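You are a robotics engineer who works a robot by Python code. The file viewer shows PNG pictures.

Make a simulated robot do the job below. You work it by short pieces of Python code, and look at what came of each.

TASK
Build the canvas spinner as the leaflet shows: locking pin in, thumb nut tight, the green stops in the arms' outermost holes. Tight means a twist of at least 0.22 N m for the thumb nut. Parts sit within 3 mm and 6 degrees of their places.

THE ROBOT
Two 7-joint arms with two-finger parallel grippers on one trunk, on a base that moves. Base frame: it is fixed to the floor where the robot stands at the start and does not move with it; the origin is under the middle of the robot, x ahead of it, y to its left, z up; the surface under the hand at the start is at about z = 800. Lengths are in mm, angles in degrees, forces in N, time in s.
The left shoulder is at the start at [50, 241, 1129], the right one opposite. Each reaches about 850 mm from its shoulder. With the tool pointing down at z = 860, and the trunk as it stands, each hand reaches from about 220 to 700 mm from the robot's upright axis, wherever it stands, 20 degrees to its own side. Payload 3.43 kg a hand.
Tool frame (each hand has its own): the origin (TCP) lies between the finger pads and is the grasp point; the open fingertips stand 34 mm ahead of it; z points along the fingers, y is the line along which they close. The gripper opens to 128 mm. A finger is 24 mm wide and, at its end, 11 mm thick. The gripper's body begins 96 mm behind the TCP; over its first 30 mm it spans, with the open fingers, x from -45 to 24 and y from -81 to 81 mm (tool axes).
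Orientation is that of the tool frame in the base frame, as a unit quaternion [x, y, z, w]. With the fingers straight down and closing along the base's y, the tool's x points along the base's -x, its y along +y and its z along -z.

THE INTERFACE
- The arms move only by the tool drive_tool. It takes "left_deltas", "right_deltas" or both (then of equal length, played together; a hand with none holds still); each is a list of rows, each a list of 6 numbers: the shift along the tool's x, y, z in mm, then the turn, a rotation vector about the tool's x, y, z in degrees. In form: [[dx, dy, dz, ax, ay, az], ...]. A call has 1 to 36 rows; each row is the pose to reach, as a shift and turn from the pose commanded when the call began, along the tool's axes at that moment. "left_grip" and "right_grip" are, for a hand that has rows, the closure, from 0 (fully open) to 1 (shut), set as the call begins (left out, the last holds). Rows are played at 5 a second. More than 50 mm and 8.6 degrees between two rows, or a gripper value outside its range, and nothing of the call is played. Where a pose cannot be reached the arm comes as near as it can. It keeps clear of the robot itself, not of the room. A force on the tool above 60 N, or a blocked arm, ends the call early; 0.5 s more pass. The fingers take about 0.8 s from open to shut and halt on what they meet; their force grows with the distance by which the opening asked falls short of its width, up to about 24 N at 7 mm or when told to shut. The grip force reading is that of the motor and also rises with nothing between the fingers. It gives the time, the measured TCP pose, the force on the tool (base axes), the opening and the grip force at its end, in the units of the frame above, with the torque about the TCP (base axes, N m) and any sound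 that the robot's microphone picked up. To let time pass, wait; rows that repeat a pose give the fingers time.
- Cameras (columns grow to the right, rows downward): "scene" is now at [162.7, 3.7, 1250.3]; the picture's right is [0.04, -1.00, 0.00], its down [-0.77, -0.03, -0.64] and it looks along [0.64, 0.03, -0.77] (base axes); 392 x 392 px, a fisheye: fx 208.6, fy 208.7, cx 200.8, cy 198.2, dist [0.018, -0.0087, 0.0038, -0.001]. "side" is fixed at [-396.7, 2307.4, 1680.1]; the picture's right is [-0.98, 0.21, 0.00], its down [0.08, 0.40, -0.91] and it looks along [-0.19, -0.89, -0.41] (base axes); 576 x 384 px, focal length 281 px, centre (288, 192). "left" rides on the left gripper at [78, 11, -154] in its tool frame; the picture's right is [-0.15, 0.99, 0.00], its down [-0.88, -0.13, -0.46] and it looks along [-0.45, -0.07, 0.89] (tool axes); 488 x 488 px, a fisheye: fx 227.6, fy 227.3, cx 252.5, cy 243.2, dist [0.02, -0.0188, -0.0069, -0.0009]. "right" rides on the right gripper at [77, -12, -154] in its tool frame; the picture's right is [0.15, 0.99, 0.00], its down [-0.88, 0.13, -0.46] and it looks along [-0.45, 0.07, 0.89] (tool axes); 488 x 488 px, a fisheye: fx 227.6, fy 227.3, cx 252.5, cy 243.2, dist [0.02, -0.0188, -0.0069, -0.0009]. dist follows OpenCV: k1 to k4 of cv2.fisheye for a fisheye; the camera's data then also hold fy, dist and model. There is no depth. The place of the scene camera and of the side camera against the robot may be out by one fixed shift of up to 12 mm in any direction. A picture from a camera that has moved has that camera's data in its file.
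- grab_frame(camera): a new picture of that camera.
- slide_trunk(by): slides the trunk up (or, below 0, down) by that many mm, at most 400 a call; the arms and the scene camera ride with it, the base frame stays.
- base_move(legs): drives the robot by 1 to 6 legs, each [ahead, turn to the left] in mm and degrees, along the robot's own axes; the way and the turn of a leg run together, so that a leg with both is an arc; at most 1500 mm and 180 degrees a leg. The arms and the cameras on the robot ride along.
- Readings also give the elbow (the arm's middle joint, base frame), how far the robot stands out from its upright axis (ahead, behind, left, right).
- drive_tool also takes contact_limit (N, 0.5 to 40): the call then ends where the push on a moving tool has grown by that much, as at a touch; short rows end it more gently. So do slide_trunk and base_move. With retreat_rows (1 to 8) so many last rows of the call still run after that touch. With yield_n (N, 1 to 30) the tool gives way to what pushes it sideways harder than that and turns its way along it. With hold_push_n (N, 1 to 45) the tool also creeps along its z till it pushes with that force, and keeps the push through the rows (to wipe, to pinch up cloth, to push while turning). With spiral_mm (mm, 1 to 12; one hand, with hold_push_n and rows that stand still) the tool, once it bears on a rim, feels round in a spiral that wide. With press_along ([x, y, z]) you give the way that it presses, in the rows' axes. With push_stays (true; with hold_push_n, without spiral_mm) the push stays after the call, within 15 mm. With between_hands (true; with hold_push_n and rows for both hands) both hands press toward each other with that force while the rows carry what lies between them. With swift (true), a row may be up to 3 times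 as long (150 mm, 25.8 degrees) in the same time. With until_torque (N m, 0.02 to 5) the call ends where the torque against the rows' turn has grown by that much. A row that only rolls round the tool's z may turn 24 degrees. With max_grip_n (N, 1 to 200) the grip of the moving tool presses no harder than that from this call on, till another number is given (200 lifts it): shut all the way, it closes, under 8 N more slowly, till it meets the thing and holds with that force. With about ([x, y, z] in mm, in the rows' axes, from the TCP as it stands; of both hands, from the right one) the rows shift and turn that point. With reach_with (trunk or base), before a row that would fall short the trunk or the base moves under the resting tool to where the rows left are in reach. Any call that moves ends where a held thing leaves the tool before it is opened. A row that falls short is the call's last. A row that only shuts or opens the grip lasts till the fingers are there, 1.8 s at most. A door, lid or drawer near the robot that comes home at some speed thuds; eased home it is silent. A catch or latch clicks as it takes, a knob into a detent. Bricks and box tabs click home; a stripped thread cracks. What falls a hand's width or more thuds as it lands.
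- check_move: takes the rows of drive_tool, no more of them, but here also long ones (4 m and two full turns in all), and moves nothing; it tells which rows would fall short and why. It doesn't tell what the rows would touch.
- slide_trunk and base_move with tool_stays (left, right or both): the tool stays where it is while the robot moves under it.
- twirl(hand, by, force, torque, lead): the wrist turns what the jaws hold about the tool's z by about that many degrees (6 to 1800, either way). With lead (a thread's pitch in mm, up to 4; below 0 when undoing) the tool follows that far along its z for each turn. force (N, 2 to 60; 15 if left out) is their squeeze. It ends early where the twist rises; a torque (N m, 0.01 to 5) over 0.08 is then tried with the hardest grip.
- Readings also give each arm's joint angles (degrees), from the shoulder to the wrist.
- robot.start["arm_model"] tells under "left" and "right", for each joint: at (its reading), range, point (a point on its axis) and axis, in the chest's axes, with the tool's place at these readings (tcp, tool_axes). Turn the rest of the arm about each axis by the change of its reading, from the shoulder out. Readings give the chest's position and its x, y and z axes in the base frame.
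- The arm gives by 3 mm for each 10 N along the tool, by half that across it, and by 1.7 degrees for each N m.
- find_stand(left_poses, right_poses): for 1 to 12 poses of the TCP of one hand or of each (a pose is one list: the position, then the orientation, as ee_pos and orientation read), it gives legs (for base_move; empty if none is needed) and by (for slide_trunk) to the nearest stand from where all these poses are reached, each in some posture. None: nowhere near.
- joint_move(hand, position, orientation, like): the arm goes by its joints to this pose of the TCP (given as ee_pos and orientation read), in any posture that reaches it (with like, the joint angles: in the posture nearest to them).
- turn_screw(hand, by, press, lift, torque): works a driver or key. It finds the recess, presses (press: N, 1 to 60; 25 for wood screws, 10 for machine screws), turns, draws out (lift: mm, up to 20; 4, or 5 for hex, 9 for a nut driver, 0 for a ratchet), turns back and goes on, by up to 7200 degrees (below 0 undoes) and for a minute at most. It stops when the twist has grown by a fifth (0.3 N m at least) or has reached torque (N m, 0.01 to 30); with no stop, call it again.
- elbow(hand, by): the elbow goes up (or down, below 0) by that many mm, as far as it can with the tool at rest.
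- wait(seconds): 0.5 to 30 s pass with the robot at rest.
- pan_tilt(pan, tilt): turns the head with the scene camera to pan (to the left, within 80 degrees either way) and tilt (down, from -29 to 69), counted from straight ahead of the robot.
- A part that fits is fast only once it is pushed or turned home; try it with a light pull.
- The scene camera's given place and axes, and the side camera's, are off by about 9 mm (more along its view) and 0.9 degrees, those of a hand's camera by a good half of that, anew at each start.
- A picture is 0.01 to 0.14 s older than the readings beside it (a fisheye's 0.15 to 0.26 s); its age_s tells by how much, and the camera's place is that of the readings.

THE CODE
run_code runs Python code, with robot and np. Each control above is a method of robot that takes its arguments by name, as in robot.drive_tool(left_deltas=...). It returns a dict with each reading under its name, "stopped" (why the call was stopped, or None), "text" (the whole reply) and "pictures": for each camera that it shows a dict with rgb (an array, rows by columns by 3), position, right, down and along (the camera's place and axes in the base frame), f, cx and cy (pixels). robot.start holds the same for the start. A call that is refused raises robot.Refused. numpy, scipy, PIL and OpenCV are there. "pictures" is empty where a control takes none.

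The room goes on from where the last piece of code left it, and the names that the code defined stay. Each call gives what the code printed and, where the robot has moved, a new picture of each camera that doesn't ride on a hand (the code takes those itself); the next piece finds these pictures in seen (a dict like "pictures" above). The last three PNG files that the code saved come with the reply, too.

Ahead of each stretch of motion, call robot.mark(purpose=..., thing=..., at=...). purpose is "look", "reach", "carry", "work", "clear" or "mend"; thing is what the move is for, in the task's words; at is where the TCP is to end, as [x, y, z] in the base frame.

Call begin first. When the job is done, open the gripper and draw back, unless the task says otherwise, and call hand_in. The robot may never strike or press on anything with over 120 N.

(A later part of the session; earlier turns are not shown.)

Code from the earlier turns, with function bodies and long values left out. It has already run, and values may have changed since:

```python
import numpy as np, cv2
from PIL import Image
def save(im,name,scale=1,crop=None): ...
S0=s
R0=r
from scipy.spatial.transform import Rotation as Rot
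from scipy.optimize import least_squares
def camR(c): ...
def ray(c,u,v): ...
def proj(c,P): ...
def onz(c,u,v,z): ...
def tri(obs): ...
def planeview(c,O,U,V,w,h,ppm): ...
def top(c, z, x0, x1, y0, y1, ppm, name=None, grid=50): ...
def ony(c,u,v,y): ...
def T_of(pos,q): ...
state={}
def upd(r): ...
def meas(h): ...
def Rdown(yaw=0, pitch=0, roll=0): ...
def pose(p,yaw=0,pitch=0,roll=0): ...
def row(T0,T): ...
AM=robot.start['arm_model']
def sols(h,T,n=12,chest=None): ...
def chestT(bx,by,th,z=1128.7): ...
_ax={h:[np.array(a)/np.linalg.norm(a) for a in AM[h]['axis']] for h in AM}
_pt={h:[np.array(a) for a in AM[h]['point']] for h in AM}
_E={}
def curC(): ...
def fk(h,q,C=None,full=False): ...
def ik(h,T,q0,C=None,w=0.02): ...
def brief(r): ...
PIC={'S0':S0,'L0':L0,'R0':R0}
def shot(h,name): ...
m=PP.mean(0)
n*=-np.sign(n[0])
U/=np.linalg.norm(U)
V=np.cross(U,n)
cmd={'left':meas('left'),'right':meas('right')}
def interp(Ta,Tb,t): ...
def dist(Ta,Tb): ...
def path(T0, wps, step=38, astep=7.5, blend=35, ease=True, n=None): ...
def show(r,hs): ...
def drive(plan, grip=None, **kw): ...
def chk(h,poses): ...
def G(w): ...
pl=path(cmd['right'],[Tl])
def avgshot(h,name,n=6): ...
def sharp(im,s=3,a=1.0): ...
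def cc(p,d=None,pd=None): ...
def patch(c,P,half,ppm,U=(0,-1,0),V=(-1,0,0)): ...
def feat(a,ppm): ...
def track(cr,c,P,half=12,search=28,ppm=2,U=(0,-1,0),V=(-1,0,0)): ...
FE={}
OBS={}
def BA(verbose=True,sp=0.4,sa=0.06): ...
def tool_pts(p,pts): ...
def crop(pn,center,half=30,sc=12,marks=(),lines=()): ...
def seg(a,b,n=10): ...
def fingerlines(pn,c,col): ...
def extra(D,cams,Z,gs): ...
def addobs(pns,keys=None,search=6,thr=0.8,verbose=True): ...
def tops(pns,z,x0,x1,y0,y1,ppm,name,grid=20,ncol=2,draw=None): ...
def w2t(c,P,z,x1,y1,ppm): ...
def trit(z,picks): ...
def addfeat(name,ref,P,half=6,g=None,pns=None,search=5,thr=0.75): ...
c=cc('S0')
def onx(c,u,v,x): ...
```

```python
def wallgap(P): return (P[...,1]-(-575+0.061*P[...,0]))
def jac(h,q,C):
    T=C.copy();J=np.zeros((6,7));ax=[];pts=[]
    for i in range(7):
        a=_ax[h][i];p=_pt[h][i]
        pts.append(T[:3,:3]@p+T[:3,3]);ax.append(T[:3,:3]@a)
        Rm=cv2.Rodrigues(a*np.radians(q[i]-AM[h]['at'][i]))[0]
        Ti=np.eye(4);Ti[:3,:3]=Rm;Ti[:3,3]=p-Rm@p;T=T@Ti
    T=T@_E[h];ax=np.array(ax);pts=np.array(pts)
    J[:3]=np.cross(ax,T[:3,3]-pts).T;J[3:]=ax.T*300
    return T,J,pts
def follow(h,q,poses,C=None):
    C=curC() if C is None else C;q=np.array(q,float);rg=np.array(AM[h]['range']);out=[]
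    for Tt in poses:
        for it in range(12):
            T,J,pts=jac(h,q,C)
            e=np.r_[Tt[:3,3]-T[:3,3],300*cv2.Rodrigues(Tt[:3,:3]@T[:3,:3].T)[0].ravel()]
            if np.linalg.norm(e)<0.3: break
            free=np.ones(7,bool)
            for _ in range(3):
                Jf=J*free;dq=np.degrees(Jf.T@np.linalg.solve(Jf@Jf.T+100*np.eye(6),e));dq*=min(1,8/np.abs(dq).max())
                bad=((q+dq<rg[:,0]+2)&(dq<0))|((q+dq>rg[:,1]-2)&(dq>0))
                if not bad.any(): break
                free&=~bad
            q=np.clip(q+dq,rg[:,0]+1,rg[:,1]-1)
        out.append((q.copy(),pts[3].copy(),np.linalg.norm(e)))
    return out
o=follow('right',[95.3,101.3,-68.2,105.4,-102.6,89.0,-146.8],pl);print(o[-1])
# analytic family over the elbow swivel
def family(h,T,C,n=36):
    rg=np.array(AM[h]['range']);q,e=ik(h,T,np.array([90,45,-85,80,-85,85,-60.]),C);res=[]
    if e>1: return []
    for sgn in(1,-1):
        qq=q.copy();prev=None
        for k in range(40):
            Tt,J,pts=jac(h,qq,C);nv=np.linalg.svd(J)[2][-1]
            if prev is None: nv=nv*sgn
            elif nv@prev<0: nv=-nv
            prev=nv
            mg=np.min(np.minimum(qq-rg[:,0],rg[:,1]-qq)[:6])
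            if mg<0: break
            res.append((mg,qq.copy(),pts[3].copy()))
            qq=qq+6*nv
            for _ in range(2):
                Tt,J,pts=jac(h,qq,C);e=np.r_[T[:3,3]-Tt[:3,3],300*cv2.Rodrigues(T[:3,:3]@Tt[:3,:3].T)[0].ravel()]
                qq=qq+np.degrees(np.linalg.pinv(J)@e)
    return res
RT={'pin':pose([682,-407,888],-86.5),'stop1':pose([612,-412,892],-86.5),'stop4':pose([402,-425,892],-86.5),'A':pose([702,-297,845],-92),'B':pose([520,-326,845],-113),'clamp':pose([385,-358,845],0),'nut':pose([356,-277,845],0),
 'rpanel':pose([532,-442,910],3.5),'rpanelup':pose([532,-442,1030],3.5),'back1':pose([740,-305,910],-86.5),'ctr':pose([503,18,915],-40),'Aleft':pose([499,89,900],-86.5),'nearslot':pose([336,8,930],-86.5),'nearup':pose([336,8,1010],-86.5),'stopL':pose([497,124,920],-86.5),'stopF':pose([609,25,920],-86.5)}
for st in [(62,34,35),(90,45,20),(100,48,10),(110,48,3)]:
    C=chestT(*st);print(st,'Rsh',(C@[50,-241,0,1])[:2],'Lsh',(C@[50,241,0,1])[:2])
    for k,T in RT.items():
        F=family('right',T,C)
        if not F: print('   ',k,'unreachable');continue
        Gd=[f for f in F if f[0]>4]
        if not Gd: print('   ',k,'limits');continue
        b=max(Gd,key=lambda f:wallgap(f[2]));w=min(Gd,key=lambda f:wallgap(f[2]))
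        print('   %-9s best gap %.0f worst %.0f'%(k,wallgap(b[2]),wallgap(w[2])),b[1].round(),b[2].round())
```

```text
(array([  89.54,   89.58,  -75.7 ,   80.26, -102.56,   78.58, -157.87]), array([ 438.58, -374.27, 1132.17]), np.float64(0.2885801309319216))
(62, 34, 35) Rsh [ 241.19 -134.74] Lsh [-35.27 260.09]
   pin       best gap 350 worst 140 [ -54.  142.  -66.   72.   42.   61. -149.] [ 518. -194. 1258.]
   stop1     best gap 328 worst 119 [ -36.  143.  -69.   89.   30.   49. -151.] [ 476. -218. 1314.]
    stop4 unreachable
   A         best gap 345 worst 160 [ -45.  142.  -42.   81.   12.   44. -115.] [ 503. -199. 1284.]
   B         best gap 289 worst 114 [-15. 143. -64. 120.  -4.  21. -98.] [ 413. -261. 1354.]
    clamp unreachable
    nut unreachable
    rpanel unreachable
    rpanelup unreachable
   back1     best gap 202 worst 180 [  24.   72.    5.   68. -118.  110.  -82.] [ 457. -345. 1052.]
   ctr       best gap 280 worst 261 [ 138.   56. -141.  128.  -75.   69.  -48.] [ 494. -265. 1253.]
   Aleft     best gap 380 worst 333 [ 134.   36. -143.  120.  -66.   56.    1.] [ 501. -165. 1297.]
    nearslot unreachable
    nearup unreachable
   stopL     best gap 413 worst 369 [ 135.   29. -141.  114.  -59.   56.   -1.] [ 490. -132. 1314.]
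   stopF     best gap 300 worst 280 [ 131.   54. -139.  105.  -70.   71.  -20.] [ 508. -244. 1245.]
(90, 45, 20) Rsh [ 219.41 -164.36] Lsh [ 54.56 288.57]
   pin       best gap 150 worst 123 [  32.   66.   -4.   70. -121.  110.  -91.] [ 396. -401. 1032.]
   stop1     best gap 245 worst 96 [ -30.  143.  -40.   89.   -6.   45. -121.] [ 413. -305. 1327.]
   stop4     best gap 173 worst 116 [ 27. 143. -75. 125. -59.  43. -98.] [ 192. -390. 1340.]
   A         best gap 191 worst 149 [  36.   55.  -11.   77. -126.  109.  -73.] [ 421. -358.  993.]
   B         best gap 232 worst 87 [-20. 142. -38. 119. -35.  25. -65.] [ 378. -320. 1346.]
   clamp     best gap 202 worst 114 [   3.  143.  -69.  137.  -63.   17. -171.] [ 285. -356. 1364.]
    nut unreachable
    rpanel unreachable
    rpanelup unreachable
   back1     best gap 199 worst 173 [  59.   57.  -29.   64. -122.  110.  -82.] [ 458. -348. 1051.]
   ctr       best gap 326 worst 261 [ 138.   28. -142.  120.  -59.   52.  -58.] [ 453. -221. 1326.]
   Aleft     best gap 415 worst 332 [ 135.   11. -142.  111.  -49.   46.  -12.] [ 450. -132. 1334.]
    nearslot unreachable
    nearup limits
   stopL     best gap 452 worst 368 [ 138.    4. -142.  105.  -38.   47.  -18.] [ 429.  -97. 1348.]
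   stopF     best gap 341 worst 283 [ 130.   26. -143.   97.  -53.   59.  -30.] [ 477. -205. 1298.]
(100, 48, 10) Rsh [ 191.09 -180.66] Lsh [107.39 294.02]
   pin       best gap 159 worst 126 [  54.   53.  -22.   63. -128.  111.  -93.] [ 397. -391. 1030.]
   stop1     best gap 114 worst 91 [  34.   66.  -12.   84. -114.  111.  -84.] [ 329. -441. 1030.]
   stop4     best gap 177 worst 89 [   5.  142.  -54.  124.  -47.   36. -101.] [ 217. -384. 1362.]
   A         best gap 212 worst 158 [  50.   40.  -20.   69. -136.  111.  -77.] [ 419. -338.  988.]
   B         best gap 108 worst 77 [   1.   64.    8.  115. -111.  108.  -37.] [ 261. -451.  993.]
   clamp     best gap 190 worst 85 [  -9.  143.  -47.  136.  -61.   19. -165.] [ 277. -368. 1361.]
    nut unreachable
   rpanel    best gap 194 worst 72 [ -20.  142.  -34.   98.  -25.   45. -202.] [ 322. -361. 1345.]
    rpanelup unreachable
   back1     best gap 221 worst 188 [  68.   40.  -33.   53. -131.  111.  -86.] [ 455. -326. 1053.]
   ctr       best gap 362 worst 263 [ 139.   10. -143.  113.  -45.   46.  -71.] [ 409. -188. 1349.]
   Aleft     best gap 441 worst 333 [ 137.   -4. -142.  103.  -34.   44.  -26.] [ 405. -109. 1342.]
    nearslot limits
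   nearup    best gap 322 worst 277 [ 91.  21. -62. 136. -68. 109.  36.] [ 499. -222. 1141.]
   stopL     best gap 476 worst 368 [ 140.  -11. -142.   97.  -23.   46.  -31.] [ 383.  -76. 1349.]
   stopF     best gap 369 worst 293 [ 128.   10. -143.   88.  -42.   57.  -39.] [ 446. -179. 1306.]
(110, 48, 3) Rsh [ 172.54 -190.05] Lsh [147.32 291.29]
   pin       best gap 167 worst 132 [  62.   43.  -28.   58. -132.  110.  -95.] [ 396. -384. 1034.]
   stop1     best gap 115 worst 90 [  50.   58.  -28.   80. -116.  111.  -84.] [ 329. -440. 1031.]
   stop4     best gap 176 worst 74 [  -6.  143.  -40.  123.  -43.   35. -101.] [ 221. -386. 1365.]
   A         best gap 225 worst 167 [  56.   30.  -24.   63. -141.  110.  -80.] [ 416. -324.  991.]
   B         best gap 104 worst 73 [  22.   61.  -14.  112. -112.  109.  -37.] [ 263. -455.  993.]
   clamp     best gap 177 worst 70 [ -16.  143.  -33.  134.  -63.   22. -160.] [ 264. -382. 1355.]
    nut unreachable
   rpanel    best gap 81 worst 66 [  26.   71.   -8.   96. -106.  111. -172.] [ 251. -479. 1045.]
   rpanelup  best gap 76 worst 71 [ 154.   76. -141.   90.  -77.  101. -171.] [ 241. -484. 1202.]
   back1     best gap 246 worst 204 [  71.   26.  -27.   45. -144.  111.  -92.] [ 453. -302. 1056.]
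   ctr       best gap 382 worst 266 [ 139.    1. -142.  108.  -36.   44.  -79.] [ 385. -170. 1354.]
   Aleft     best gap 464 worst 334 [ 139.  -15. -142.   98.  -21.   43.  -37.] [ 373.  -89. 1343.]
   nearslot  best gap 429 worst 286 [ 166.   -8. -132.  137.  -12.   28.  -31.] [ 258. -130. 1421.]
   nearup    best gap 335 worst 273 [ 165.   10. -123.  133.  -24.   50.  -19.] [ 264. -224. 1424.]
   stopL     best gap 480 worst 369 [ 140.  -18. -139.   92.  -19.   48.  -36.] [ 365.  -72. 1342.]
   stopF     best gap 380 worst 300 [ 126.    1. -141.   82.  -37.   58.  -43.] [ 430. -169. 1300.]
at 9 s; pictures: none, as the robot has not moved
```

```python
def ikq3(h,T,C,q3,q0):
    rg=np.array(AM[h]['range']);q=np.array(q0,float);q[2]=q3;free=np.array([1,1,0,1,1,1,1.])
    for it in range(40):
        Tt,J,pts=jac(h,q,C);e=np.r_[T[:3,3]-Tt[:3,3],300*cv2.Rodrigues(T[:3,:3]@Tt[:3,:3].T)[0].ravel()]
        if np.linalg.norm(e)<0.5: break
        Jf=J*free;dq=np.degrees(Jf.T@np.linalg.solve(Jf@Jf.T+200*np.eye(6),e));dq*=min(1,20/np.abs(dq).max());q=q+dq;q[3]=max(q[3],3)
    q[6]=(q[6]+180)%360-180
    return q,np.linalg.norm(e),pts[3]
def family(h,T,C):
    rg=np.array(AM[h]['range']);res=[];q=np.array([90,35,-85,80,-85,85,-60.])
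    q,e,el=ikq3(h,T,C,-85,q);qs=q.copy()
    for seq in(range(-85,-146,-12),range(-73,-20,12)):
        q=qs.copy()
        for q3 in seq:
            q,e,el=ikq3(h,T,C,q3,q);mg=np.min(np.minimum(q-rg[:,0],rg[:,1]-q))
            if e<1 and mg>1: res.append((mg,q.copy(),el))
    return sorted(res,key=lambda f:f[1][2])
RT['rpanel']=pose([532,-442,910],-176.5);RT['rpanelup']=pose([532,-442,1030],-176.5);RT['clamp']=pose([385,-358,845],-176.5);RT['nut']=pose([356,-277,845],-86.5)
RT['back2']=pose([740,-127,910],-86.5);RT['farslot']=pose([670,28,930],-86.5)
LT={'w1':pose([585,267,844],10),'w2':pose([599,412,844],30),'cage':pose([695,250,844],90),'ctr':pose([503,18,863],10),'hub':pose([442,356,873],30),'C':pose([423,227,850],0.7),'Cfar':pose([574,22,905],3.5),'D':pose([670,424,845],71),'Dright':pose([507,-53,905],93.5),'lpanel':pose([530,477,910],3.5),'lslot':pose([493,185,930],3.5),'back2':pose([732,10,910],93.5)}
def evalstand(st):
    C=chestT(*st);print(st,'Rsh',(C@[50,-241,0,1])[:2],'Lsh',(C@[50,241,0,1])[:2])
    for h,TT in(('right',RT),('left',LT)):
        for k,T in TT.items():
            F=family(h,T,C)
            if not F: print('   ',h[0],k,'unreachable');continue
            b=max(F,key=lambda f:f[0])
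            print('    %s %-9s q3 %d..%d mg %.0f'%(h[0],k,F[0][1][2],F[-1][1][2],b[0]),b[1].round(),'gaps',[int(wallgap(f[2])) for f in F] if h=='right' and min(wallgap(f[2]) for f in F)<150 else '')
for st in [(105,85,5),(90,60,10)]: evalstand(st)
```

```text
(105, 85, 5) Rsh [ 175.81 -150.73] Lsh [133.81 329.44]
    r pin       q3 -145..-25 mg 31 [  99.   56. -109.   51.  -79.   84.  -95.] gaps 
    r stop1     q3 -145..-25 mg 30 [ 104.   72. -109.   75.  -84.   85.  -86.] gaps [138, 132, 128, 126, 125, 125, 126, 128, 131, 137, 146]
    r stop4     q3 -121..-49 mg 28 [ 82. 112. -85. 116. -88.  87. -84.] gaps [130, 120, 116, 116, 119, 128, 162]
    r A         q3 -145..-25 mg 37 [  95.   49. -109.   60.  -79.   78.  -73.] gaps 
    r B         q3 -145..-25 mg 34 [  99.   84. -109.  108.  -92.   81.  -38.] gaps [109, 108, 107, 107, 107, 107, 107, 107, 108, 109, 111]
    r clamp     q3 -133..-49 mg 15 [ 69. 112. -85. 129. -93.  74.  20.] gaps [152, 126, 118, 115, 115, 118, 125, 146]
    r nut unreachable
    r rpanel    q3 -145..-25 mg 23 [ 123.   88. -121.   90.  -89.   92.    3.] gaps [104, 104, 104, 104, 104, 104, 104, 104, 104, 104, 104]
    r rpanelup  q3 -145..-85 mg 8 [ 150.   81. -133.   84.  -84.  107.    2.] gaps [111, 110, 109, 108, 108, 108]
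    r back1     q3 -145..-25 mg 29 [  99.   40. -109.   41.  -75.   86.  -89.] gaps 
    r ctr       q3 -145..-73 mg 31 [ 111.   31. -109.  113.  -77.   76.  -57.] gaps 
    r Aleft     q3 -145..-73 mg 38 [ 109.   17. -109.  105.  -76.   73.   -6.] gaps 
    r nearslot unreachable
    r nearup    q3 -121..-61 mg 6 [118.  32. -85. 138. -59.  85.  17.] gaps 
    r stopL     q3 -145..-73 mg 34 [ 112.   11. -109.  100.  -70.   73.   -6.] gaps 
    r stopF     q3 -145..-61 mg 36 [ 107.   24. -109.   88.  -74.   79.  -29.] gaps 
    r back2     q3 -145..-37 mg 31 [ 100.   27. -109.   52.  -74.   84.  -65.] gaps 
    r farslot   q3 -145..-61 mg 33 [ 105.   17. -109.   68.  -71.   82.  -41.] gaps 
    l w1        q3 -145..-49 mg 38 [  97.   30. -109.   90.  -84.   75. -116.] gaps 
    l w2        q3 -145..-37 mg 38 [  97.   46. -109.   86.  -84.   76. -116.] gaps 
    l cage      q3 -145..-25 mg 33 [  93.   10. -109.   50.  -76.   78.  -57.] gaps 
    l ctr       q3 -133..-73 mg 18 [  80.   -5.  -85.   83. -100.   94.  -88.] gaps 
    l hub       q3 -145..-49 mg 17 [ 82.  61. -85. 127. -94.  91. -90.] gaps 
    l C         q3 -145..-61 mg 17 [ 100.   35. -109.  127.  -92.   75.  -94.] gaps 
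    l Cfar      q3 -133..-61 mg 15 [  88.   -8.  -85.   65.  -94.   94. -109.] gaps 
    l D         q3 -145..-25 mg 38 [  94.   34. -109.   61.  -79.   77.  -89.] gaps 
    l Dright    q3 -109..-73 mg 4 [ 88. -19. -85.  66. -94.  94.  -7.] gaps 
    l lpanel    q3 -145..-49 mg 26 [ 107.   63. -109.  100.  -83.   85. -146.] gaps 
    l lslot     q3 -145..-73 mg 36 [ 113.   24. -109.  108.  -72.   75. -103.] gaps 
    l back2 unreachable
(90, 60, 10) Rsh [ 181.09 -168.66] Lsh [ 97.39 306.02]
    r pin       q3 -145..-25 mg 31 [ 100.   63. -109.   57.  -81.   84.  -90.] gaps [164, 156, 150, 147, 145, 145, 146, 149, 155, 163, 174]
    r stop1     q3 -145..-25 mg 28 [ 105.   78. -109.   79.  -86.   87.  -83.] gaps [113, 109, 107, 106, 106, 106, 106, 107, 109, 112, 119]
    r stop4     q3 -109..-61 mg 24 [ 81. 118. -85. 120. -88.  86. -81.] gaps [107, 99, 99, 105, 124]
    r A         q3 -145..-25 mg 37 [  95.   54. -109.   64.  -81.   78.  -70.] gaps 
    r B         q3 -145..-25 mg 33 [ 76.  89. -85. 111. -93.  82. -34.] gaps [89, 89, 89, 89, 89, 89, 89, 89, 89, 89, 89]
    r clamp     q3 -121..-49 mg 11 [ 67. 116. -85. 133. -93.  71.  24.] gaps [113, 100, 96, 97, 103, 117, 165]
    r nut unreachable
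    r rpanel    q3 -145..-25 mg 34 [ 16. 102. -25.  94. -79.  81.   5.] gaps [88, 86, 86, 85, 85, 85, 85, 85, 86, 87, 92]
    r rpanelup  q3 -145..-121 mg 2 [ 168.   87. -145.   88.  -88.  113.    6.] gaps [89, 89, 89]
    r back1     q3 -145..-25 mg 29 [ 100.   46. -109.   47.  -77.   86.  -84.] gaps 
    r ctr       q3 -145..-61 mg 32 [ 110.   33. -109.  112.  -77.   77.  -55.] gaps 
    r Aleft     q3 -145..-73 mg 38 [ 108.   19. -109.  103.  -76.   74.   -4.] gaps 
    r nearslot  q3 -133..-73 mg 2 [ 96.  30. -85. 142. -81.  91.  28.] gaps 
    r nearup    q3 -121..-61 mg 7 [117.  32. -85. 137. -60.  86.  21.] gaps 
    r stopL     q3 -145..-73 mg 35 [ 111.   12. -109.   98.  -71.   74.   -4.] gaps 
    r stopF     q3 -145..-61 mg 35 [ 107.   26. -109.   87.  -74.   80.  -27.] gaps 
    r back2     q3 -145..-37 mg 31 [ 100.   31. -109.   55.  -75.   84.  -63.] gaps 
    r farslot   q3 -145..-61 mg 32 [ 105.   20. -109.   68.  -72.   83.  -39.] gaps 
    l w1        q3 -145..-49 mg 38 [  96.   23. -109.   80.  -81.   75. -125.] gaps 
    l w2        q3 -145..-37 mg 38 [  96.   36. -109.   73.  -81.   76. -125.] gaps 
    l cage      q3 -145..-25 mg 21 [ 84.  -2. -85.  28. -97.  87. -71.] gaps 
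    l ctr       q3 -133..-73 mg 16 [  81.   -7.  -85.   78. -100.   94.  -95.] gaps 
    l hub       q3 -145..-49 mg 26 [ 93.  56. -97. 118. -91.  85. -98.] gaps 
    l C         q3 -145..-61 mg 24 [ 100.   33. -109.  120.  -90.   74. -103.] gaps 
    l Cfar      q3 -121..-49 mg 10 [  89.  -13.  -85.   57.  -94.   94. -117.] gaps 
    l D         q3 -145..-25 mg 36 [  92.   20. -109.   40.  -75.   79. -101.] gaps 
    l Dright    q3 -97..-85 mg 2 [ 88. -21. -85.  62. -94.  94. -14.] gaps 
    l lpanel    q3 -145..-49 mg 19 [  89.   55.  -85.   88.  -91.   94. -153.] gaps 
    l lslot     q3 -145..-73 mg 38 [ 112.   20. -109.  102.  -72.   76. -111.] gaps 
    l back2 unreachable
at 9 s; pictures: none, as the robot has not moved
```

```python
def predict(h,pl,verbose=True):
    o=follow(h,state[h+'_joint angles'],pl);rg=np.array(AM[h]['range'])
    mg=min(np.min(np.minimum(q-rg[:,0],rg[:,1]-q)) for q,_,_ in o)
    print(' pred',h,'end q',o[-1][0].round(),'elbow',o[-1][1].round(),'min margin %.0f'%mg,'max err %.1f'%max(e for _,_,e in o),'min wall gap %.0f'%min(wallgap(el) for _,el,_ in o),'rows',len(pl))
    return max(e for _,_,e in o)<2 and min(wallgap(el) for _,el,_ in o)>88
def mv(h,wps,grip=None,sync=True,pk={},force=False,**kw):
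    if sync: cmd[h]=meas(h)
    pl=path(cmd[h],wps,**pk);ok=predict(h,pl)
    t=robot.check_move(**{h+'_deltas':[[float(x) for x in row(cmd[h],T)] for T in pl]})['text']
    if ('every row' not in t or not ok) and not force: print('NOT MOVED:',t);return None
    return drive({h:pl},None if grip is None else {h:G(grip)},**kw)
robot.mark(purpose='reach',thing='locking pin',at=[682,-407,890])
r=mv('right',[pose([740,-320,1020],-35,10),pose([682,-404,965],-86.5)],grip=34)
if r:
    shot('right','R4');save(PIC['R4'],'r.png',2)
```

```text
pred right end q [ 90. 100. -75.  71. -95. 104. -89.] elbow [ 389. -407. 1133.] min margin 8 max err 0.2 min wall gap 144 rows 14
t=11.9 stopped=None
 right pos [680.2, -402.0, 966.2] F [0.2, -0.4, 1.2] Tq [0.02, -0.02, 0.02] open 34.5 gf 0.1 q [95.5, 100.7, -79.5, 71.4, -96.2, 104.6, -88.5] elbow [390.7, -408.1, 1125.7]
 right joints allow a turn about the tool's z of: [260.0, -80.0]
at 12 s; pictures: scene, side, r.png
```

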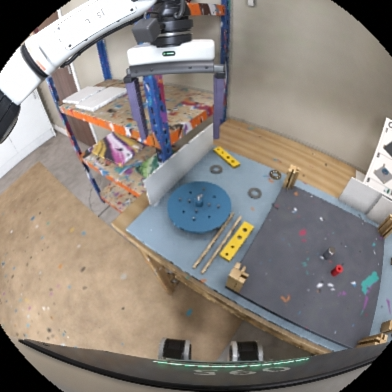

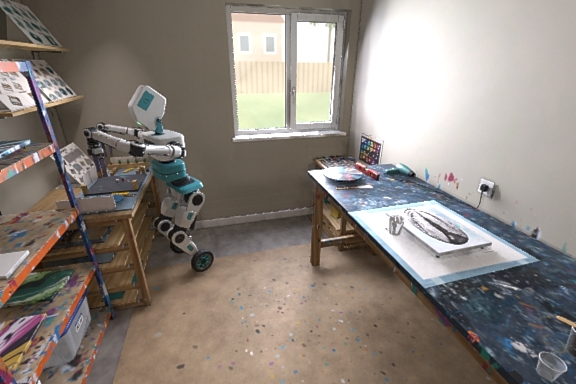

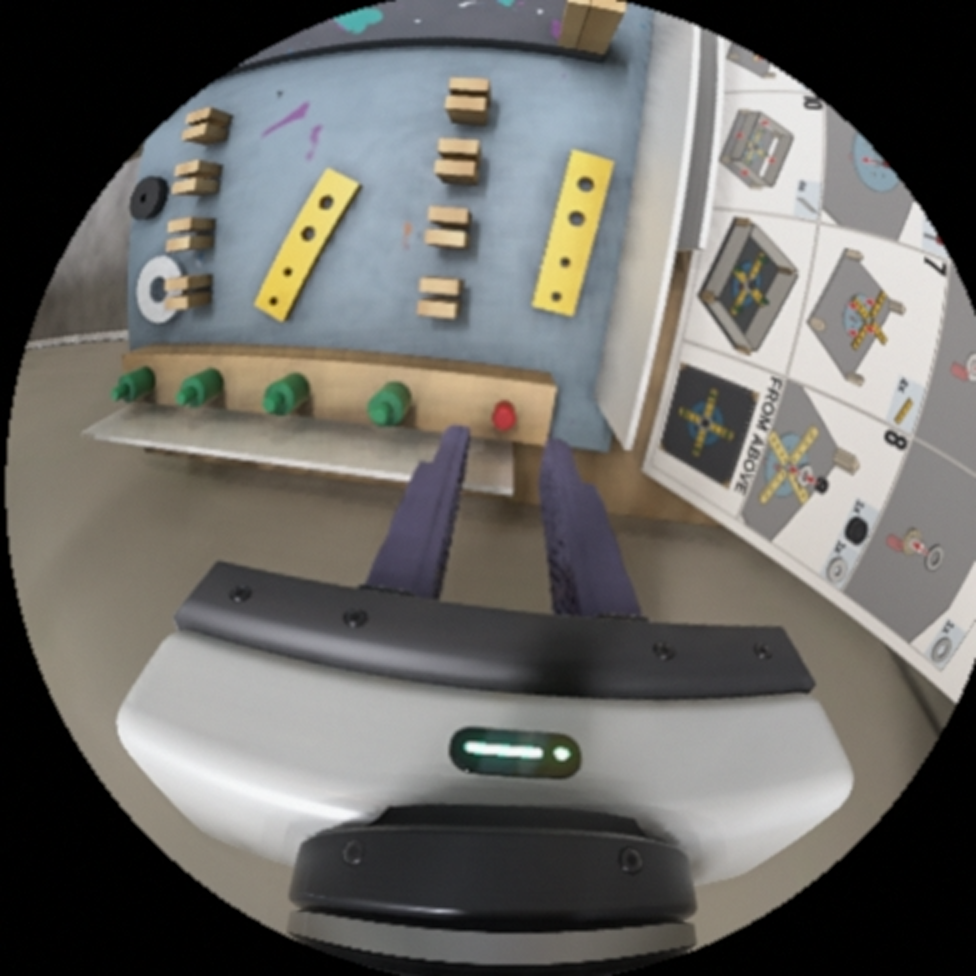

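```python
def err(h,T):
    M=meas(h);return M[:3,3]-T[:3,3],Rot.from_matrix(M[:3,:3]@T[:3,:3].T).as_rotvec(degrees=True)
print(err('right',cmd['right']))
addobs(['R4'],None,5,0.8)
# leaflet features tie R1..R4 together
def addleaf(name,ref,uv):
    c=cc(ref);d=ray(c,*uv);P=c['position']+d*((LPm-c['position'])@n)/(d@n)
    FE[name]=dict(P=P,g=None,ref=ref,half=14,UV=(U,V));OBS[(name,ref)]=np.array(uv,float)
LPm=tri([(cc('R1'),81/2,455/2),(cc('R2'),434/2,513/2)])[0];print(LPm,(LPm-m)@n)
for i,uv in enumerate([(333,270),(487,291),(465,422),(303,375),(444,575),(645,305),(772,345),(778,470),(536,498),(704,380),(330,330),(266,460)]):
    addleaf('l%d'%i,'R3',(uv[0]/2,uv[1]/2))
addobs(['R1','R2','R4'],[k for k in FE if k[0]=='l'],8,0.8)
BA();
```

```text
(array([-1.8,  2. ,  1.2]), array([-0.08, -0.08, -0.26]))
R4: m0(0.98 -4.2,0.5) m4(1.00 -4.0,0.6) m5(0.98 -4.2,0.7) a0(0.81 -4.1,2.2) a2(0.83 -3.6,1.1) a6(0.94 -4.4,0.4) a7(0.93 -4.6,-0.1)
[ 905.52 -280.02  996.5 ] 5.556222965380646
R1: l1(0.82 1.0,-4.0) l2(0.82 -0.0,-2.6) l8(0.91 -0.1,-2.3) l9(0.95 0.7,-6.8) l10(0.90 0.3,-1.3) l11(0.83 -0.1,1.0)
R2: l0(0.96 0.9,0.8) l1(0.92 1.1,-0.7) l2(0.92 0.4,-0.7) l3(0.92 0.3,0.5) l7(0.99 0.5,-2.9) l8(0.96 0.1,-1.1) l9(0.97 0.8,-2.9) l10(0.96 0.6,0.5) l11(0.88 -0.1,0.9)
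R4: l0(0.99 -1.6,2.7) l1(0.99 -1.5,3.0) l2(0.96 -1.0,2.2) l3(0.96 -1.2,2.1) l5(0.97 -1.5,3.3) l10(0.97 -1.4,2.4) l11(0.91 -0.8,2.3)
left [-1.13  2.27 -1.79 -0.02  0.16 -0.25] +- [0.41 0.48 0.68 0.09 0.07 0.06]
right [ 2.72  0.39 -9.96  0.31 -0.67 -0.14] +- [0.4  0.44 0.59 0.07 0.06 0.05]
scene [-12.93  -1.01  -3.61   0.33  -1.26   0.31] +- [0.98 1.11 1.06 0.12 0.12 0.1 ]
arm 821.72 +- 0.76
mat 811.43 +- 0.78
plate 829.59 +- 0.76
L0 43 rms 0.13 max 0.33 (a2) [ 0.23 -0.17 -0.21 -0.01  0.04 -0.02]
L1 32 rms 0.13 max 0.29 (a9) [-0.37 -0.09 -0.07  0.04 -0.05  0.01]
R0 39 rms 0.19 max 0.65 (p18) [ 0.36  0.38  0.35 -0.07  0.01  0.01]
R1 52 rms 0.15 max 0.29 (a15) [-0.12 -0.03 -1.22  0.04 -0.01 -0.02]
R2 18 rms 0.17 max 0.48 (a0) [ 0.32 -0.46 -0.58  0.07  0.07 -0.04]
R3 11 rms 0.11 max 0.28 (l11) [-0.19  0.02  0.3  -0.   -0.01 -0.01]
R4 14 rms 0.15 max 0.40 (a0) [ 0.36  0.06  0.55 -0.02  0.    0.07]
S0 37 rms 0.15 max 0.48 (p11) [-0.23  0.74 -1.51 -0.09 -0.07  0.  ]
S1 28 rms 0.16 max 0.40 (a9) [ 0.15 -0.75  1.47  0.11  0.04  0.  ]
at 12 s; pictures: none, as the robot has not moved
```

```python
from scipy.ndimage import map_coordinates
def circ(C,r,n=48,R=np.eye(3)):
    a=np.linspace(0,2*np.pi,n+1);return np.array(C,float)+(np.c_[r*np.cos(a),r*np.sin(a),0*a])@R.T
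def cyl(x,y,z0,z1,r): return np.vstack([circ([x,y,z0],r,32),circ([x,y,z1],r,32)])
def hull(c,P):
    h=cv2.convexHull(proj(c,P).astype(np.float32))[:,0];return np.vstack([h,h[:1]])
def sdist(h,pts):
    # signed distance of pts to convex polygon h (positive inside), approx
    e=np.diff(h,axis=0);L=np.linalg.norm(e,axis=1);ok=L>1e-6;e=e[ok]/L[ok,None];a=h[:-1][ok];nrm=np.c_[-e[:,1],e[:,0]]
    if ((h[:-1].mean(0)-a[0])@nrm[0])<0: nrm=-nrm
    return ((pts[:,None,:]-a[None])*nrm[None]).sum(-1).min(1)
def colscore(rgb,kind):
    a=rgb.astype(np.float32);s=a.sum(-1)+30
    if kind=='red': return (a[...,0]-a[...,1])/s
    if kind=='green': return (a[...,1]-a[...,0])/s
    if kind=='yellow': return ((a[...,0]+a[...,1])/2-a[...,2])/s
    if kind=='blue': return (a[...,2]-a[...,0])/s
    if kind=='dark': return -a.mean(-1)/255
from scipy.special import erf
def silfit(pns,shapes,x0,kind,prior=None,pad=4,blur=0.9,mask=None):
    data=[]
    for pn in pns:
        c=cc(pn);H=np.vstack([hull(c,P) for P in shapes(x0,pn)]);lo=np.floor(H.min(0)-pad).astype(int);hi=np.ceil(H.max(0)+pad).astype(int)
        uu,vv=np.meshgrid(np.arange(lo[0],hi[0]+1),np.arange(lo[1],hi[1]+1));pts=np.c_[uu.ravel(),vv.ravel()]
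        sd0=np.max([sdist(hull(c,P),pts.astype(float)) for P in shapes(x0,pn)],0);keep=sd0>-pad
        if mask is not None: keep&=mask(pn,pts)
        pts=pts[keep];data.append((pn,c,pts.astype(float),colscore(c['rgb'],kind)[pts[:,1],pts[:,0]]))
    def f(x):
        r=[]
        for pn,c,pts,y in data:
            sd_=np.max([sdist(hull(c,P),pts) for P in shapes(x,pn)],0);m_=0.5+0.5*erf(sd_/blur/1.414)
            A=np.c_[m_,1-m_];co=np.linalg.lstsq(A,y,rcond=None)[0];r.append((A@co-y)/max(abs(co[0]-co[1]),1e-3)/0.15)
        if prior is not None: r.append((x-x0)/prior)
        return np.concatenate(r)
    s=least_squares(f,np.array(x0,float),diff_step=None,jac=lambda x:np.array([(f(x+0.05*e)-f(x-0.05*e))/0.1 for e in np.eye(len(x))]).T,loss='soft_l1',max_nfev=25)
    return s.x
def over(pns,shapes,name,half=25,sc=10,curves=None,ncol=3,ctr=None):
    ims=[]
    for pn in pns:
        c=cc(pn);L=[(hull(c,P),(0,255,255)) for P in (shapes(pn) if shapes else [])]
        if curves: L+=[(proj(c,P),(255,255,0)) for P in curves(pn)]
        ct=np.vstack([l for l,_ in L]).mean(0) if ctr is None else proj(c,ctr)
        im=crop(pn,ct,half,sc,lines=L);cv2.putText(im,pn,(im.shape[1]-60,im.shape[0]-8),0,0.6,(255,0,255),2);ims.append(im)
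    ncol=min(ncol,len(ims))
    while len(ims)%ncol: ims.append(np.zeros_like(ims[0]))
    Image.fromarray(np.vstack([np.hstack(ims[i:i+ncol]) for i in range(0,len(ims),ncol)])).save(name)
sh=lambda x,pn:[cyl(x[0],x[1],x[2],x[3],x[4])]
pv=['R0','R1','R2','R3','R4','L0']
xp=silfit(pv,sh,np.array([680,-406,852,874,6.]),'red');print(xp)
print(silfit(['R4'],sh,xp,'red',prior=np.array([5,5,.01,.01,.01])))
over(pv,lambda pn:sh(xp,pn),'t1.png',16,14)
```

```text
[ 680.7  -406.35  854.92  869.74    6.49]
[ 680.51 -406.87  854.92  869.74    6.49]
at 12 s; pictures: t1.png
```

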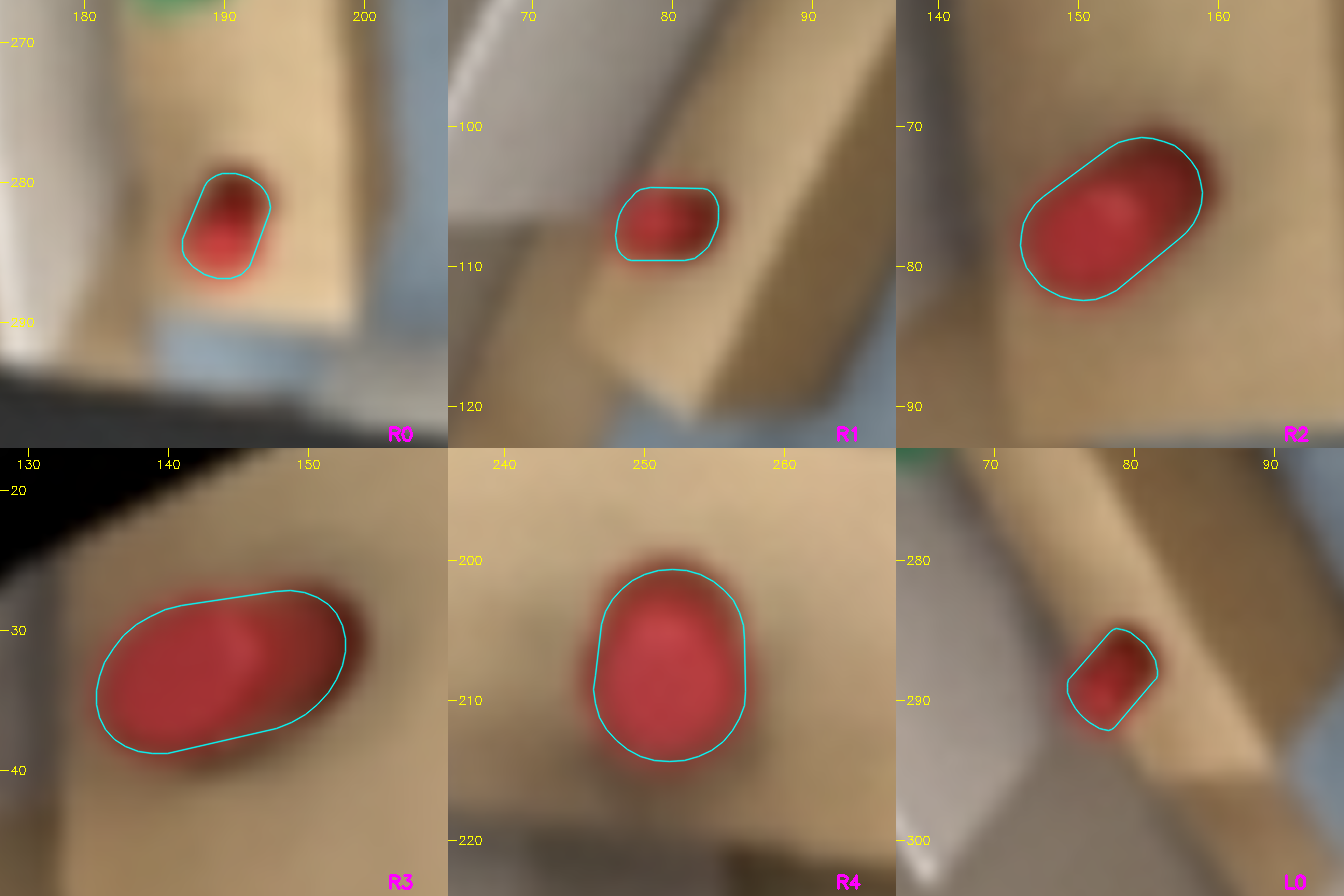

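```python
def go(h,wps,grip=None,pk={},force=False,**kw):
    # targets are meant as measured poses; rows are taken from the measured pose
    return mv(h,wps,grip,True,pk,force,**kw)
def grip(h,w,n=1,**kw):
    r=robot.drive_tool(**{h+'_deltas':[[0,0,0,0,0,0]]*n,h+'_grip':G(w)},**kw);upd(r);show(r,[h]);return r
r=go('right',[pose([680.6,-406.6,930],-86.5),pose([680.6,-406.6,889],-86.5)],pk=dict(step=25))
print(err('right',pose([680.6,-406.6,889],-86.5)))
shot('right','R5');save(PIC['R5'],'r.png',6,(180,150,330,300))
```

```text
pred right end q [ 92. 103. -92.  73. -90.  90. -89.] elbow [ 380. -412. 1125.] min margin 12 max err 0.2 min wall gap 139 rows 5
t=13.4 stopped=None
 right pos [680.8, -407.6, 888.5] F [0.5, -0.2, -0.2] Tq [-0.02, -0.02, -0.01] open 34.5 gf 0.0 q [89.7, 102.6, -90.5, 72.4, -89.8, 89.3, -88.5] elbow [380.7, -410.7, 1127.7]
 right joints allow a turn about the tool's z of: [260.0, -80.0]
(array([ 0.2, -1. , -0.5]), array([-0.08, -0.08, -0.42]))
at 13 s; pictures: scene, side, r.png
```

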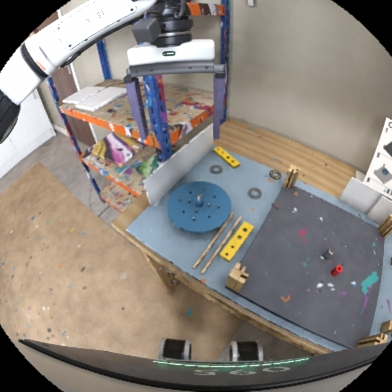

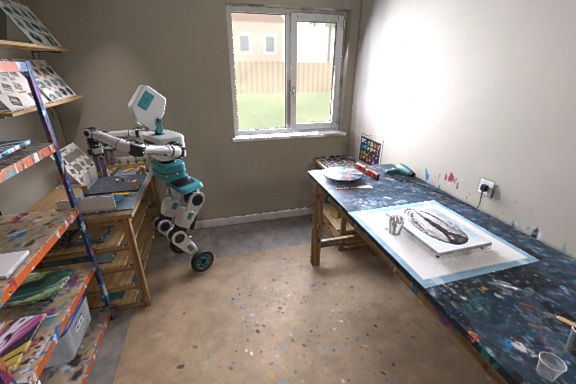

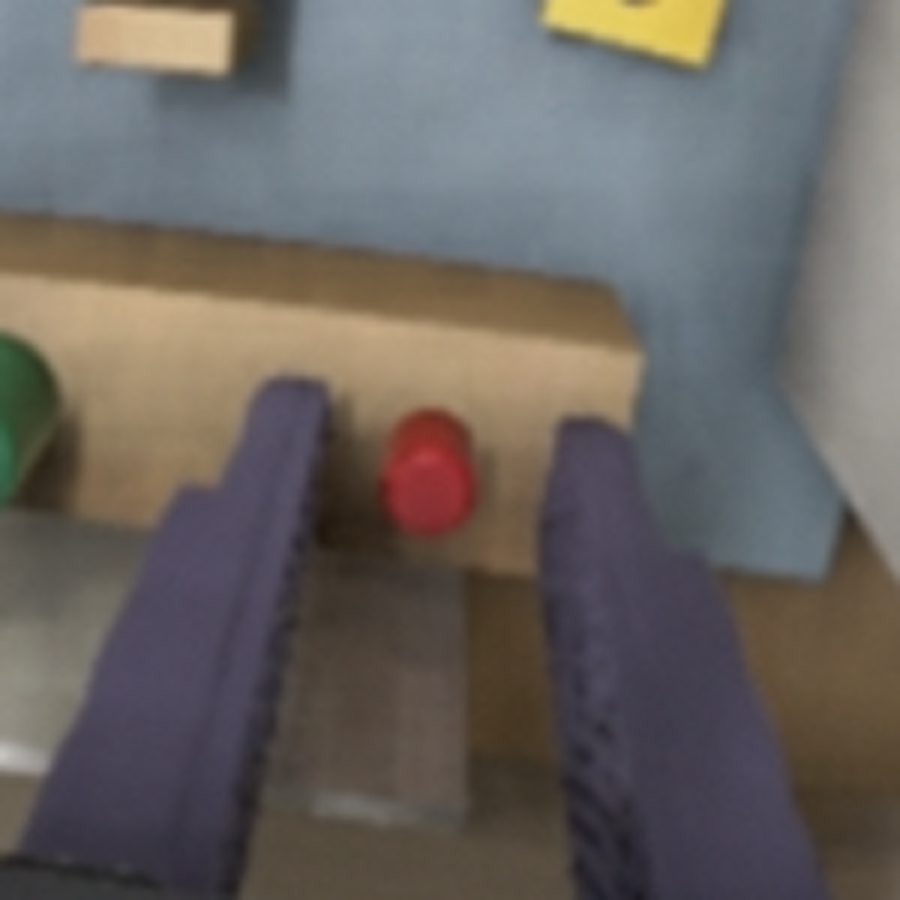

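```python
grip('right',0)
shot('right','R6')
robot.mark(purpose='carry',thing='locking pin',at=[632,-30,1020])
M=meas('right');T1=M.copy();T1[2,3]+=85
r=go('right',[T1,pose([632,-40,1020],-40)],pk=dict(blend=22))
shot('right','R7');save(PIC['R7'],'r.png',2);save(PIC['R7'],'r2.png',10,(210,180,300,270))
```

```text
t=14.1 stopped=None
 right pos [680.2, -408.5, 888.4] F [-1.4, -0.6, 0.0] Tq [0.0, 0.03, -0.03] open 12.4 gf 23.7 q [89.6, 102.7, -90.6, 72.4, -89.7, 89.2, -89.0] elbow [380.7, -410.7, 1127.7]
 right joints allow a turn about the tool's z of: [260.0, -80.0]
 pred right end q [ 97.  69. -75. 101. -83. 111. -72.] elbow [ 510. -293. 1147.] min margin 4 max err 0.2 min wall gap 139 rows 14
t=17.3 stopped=None
 right pos [631.7, -40.9, 1021.6] F [0.9, 0.0, 0.4] Tq [0.0, 0.0, 0.0] open 12.4 gf 24.0 q [95.7, 69.6, -73.9, 101.1, -83.3, 110.3, -72.0] elbow [510.7, -292.4, 1149.5]
 right joints allow a turn about the tool's z of: [240.0, -100.0]
at 17 s; pictures: scene, side, r.png, r2.png
```

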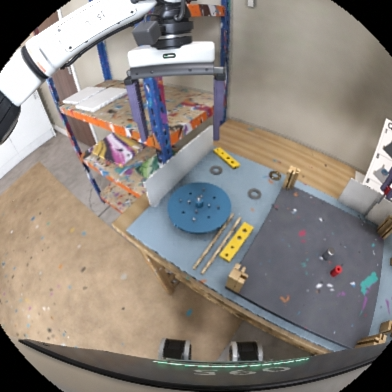

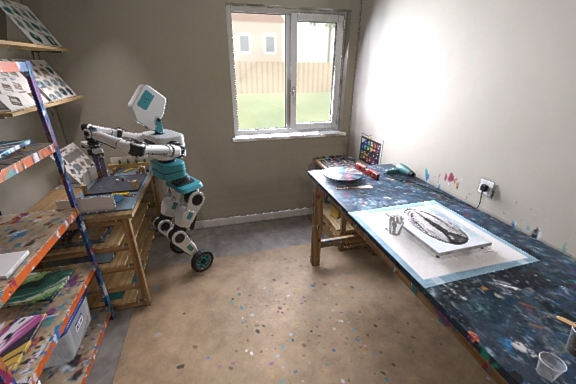

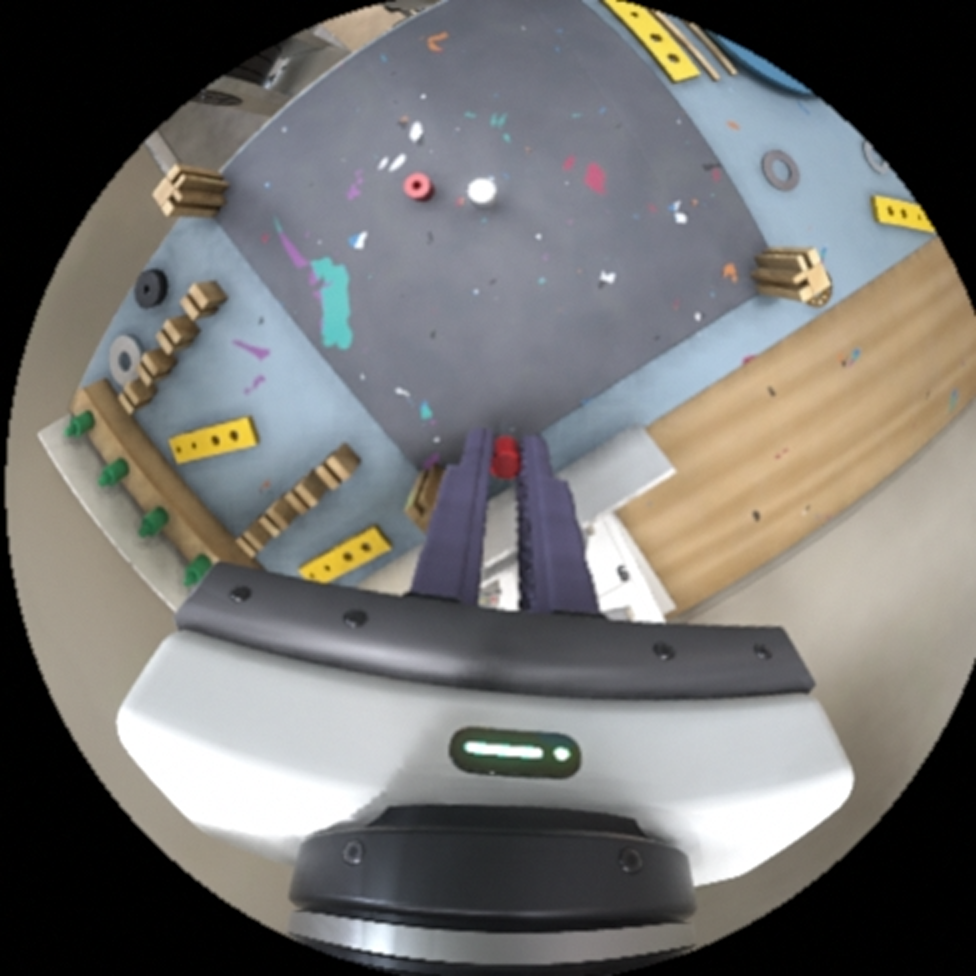

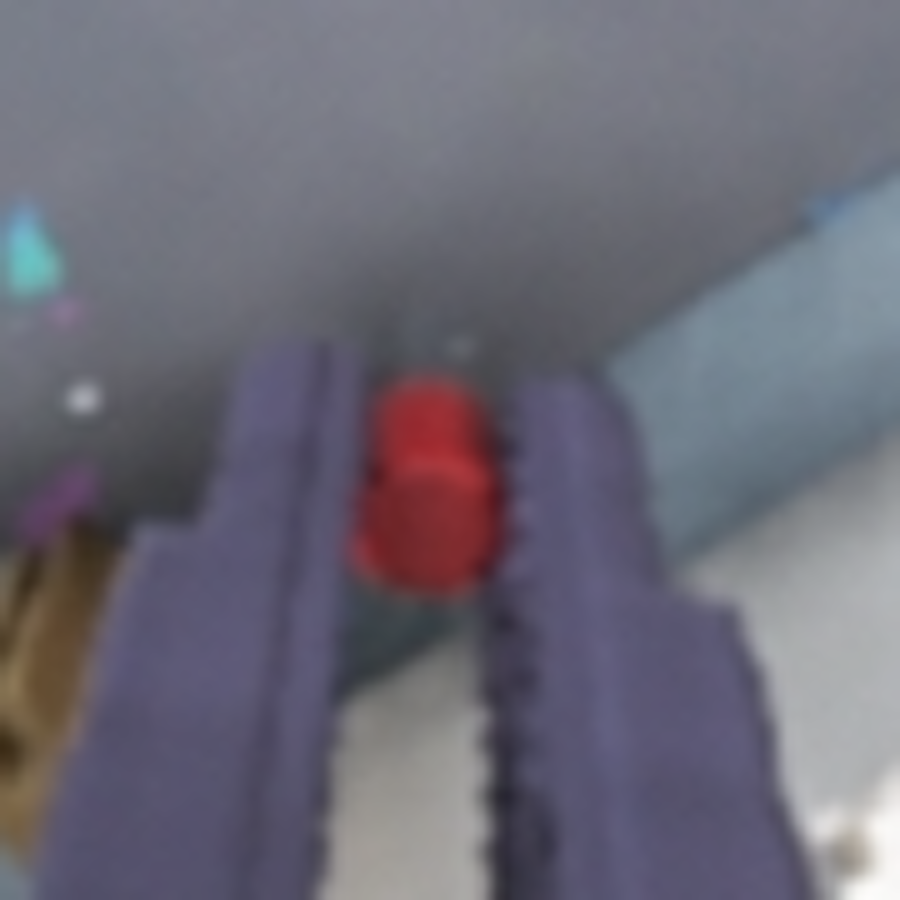

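```python
robot.mark(purpose='reach',thing='first washer',at=[585,267,846])
r=robot.base_move(legs=[[5,20],[40,0],[15,-49]]);upd(r);show(r,['left','right']);print(r['robot x, y, heading'],r['stands out'],r['chest position'])
shot('left','L2');shot('right','R8');shot('scene','S2')
save(PIC['L2'],'l.png',2);save(PIC['R8'],'r.png',2)
```

```text
t=21.8 stopped=None
 left pos [593.6, 214.9, 1070.9] F [0.7, 0.0, -0.3] Tq [0.0, 0.0, 0.01] open 127.7 gf 0.0 q [105.4, 17.5, -80.4, 74.0, -79.3, 107.5, -120.6] elbow [407.1, 433.2, 1211.8]
 right pos [565.3, -259.6, 1021.9] F [0.6, 0.0, -0.6] Tq [0.03, 0.0, -0.02] open 12.4 gf 24.0 q [99.0, 69.3, -77.6, 100.6, -82.6, 110.0, -72.0] elbow [336.2, -418.8, 1154.9]
[101.5, 75.2, 6.7] [549.0, 280.0, 382.0, 588.0] [103.7, 80.6, 1129.2]
at 22 s; pictures: scene, side, l.png, r.png
```

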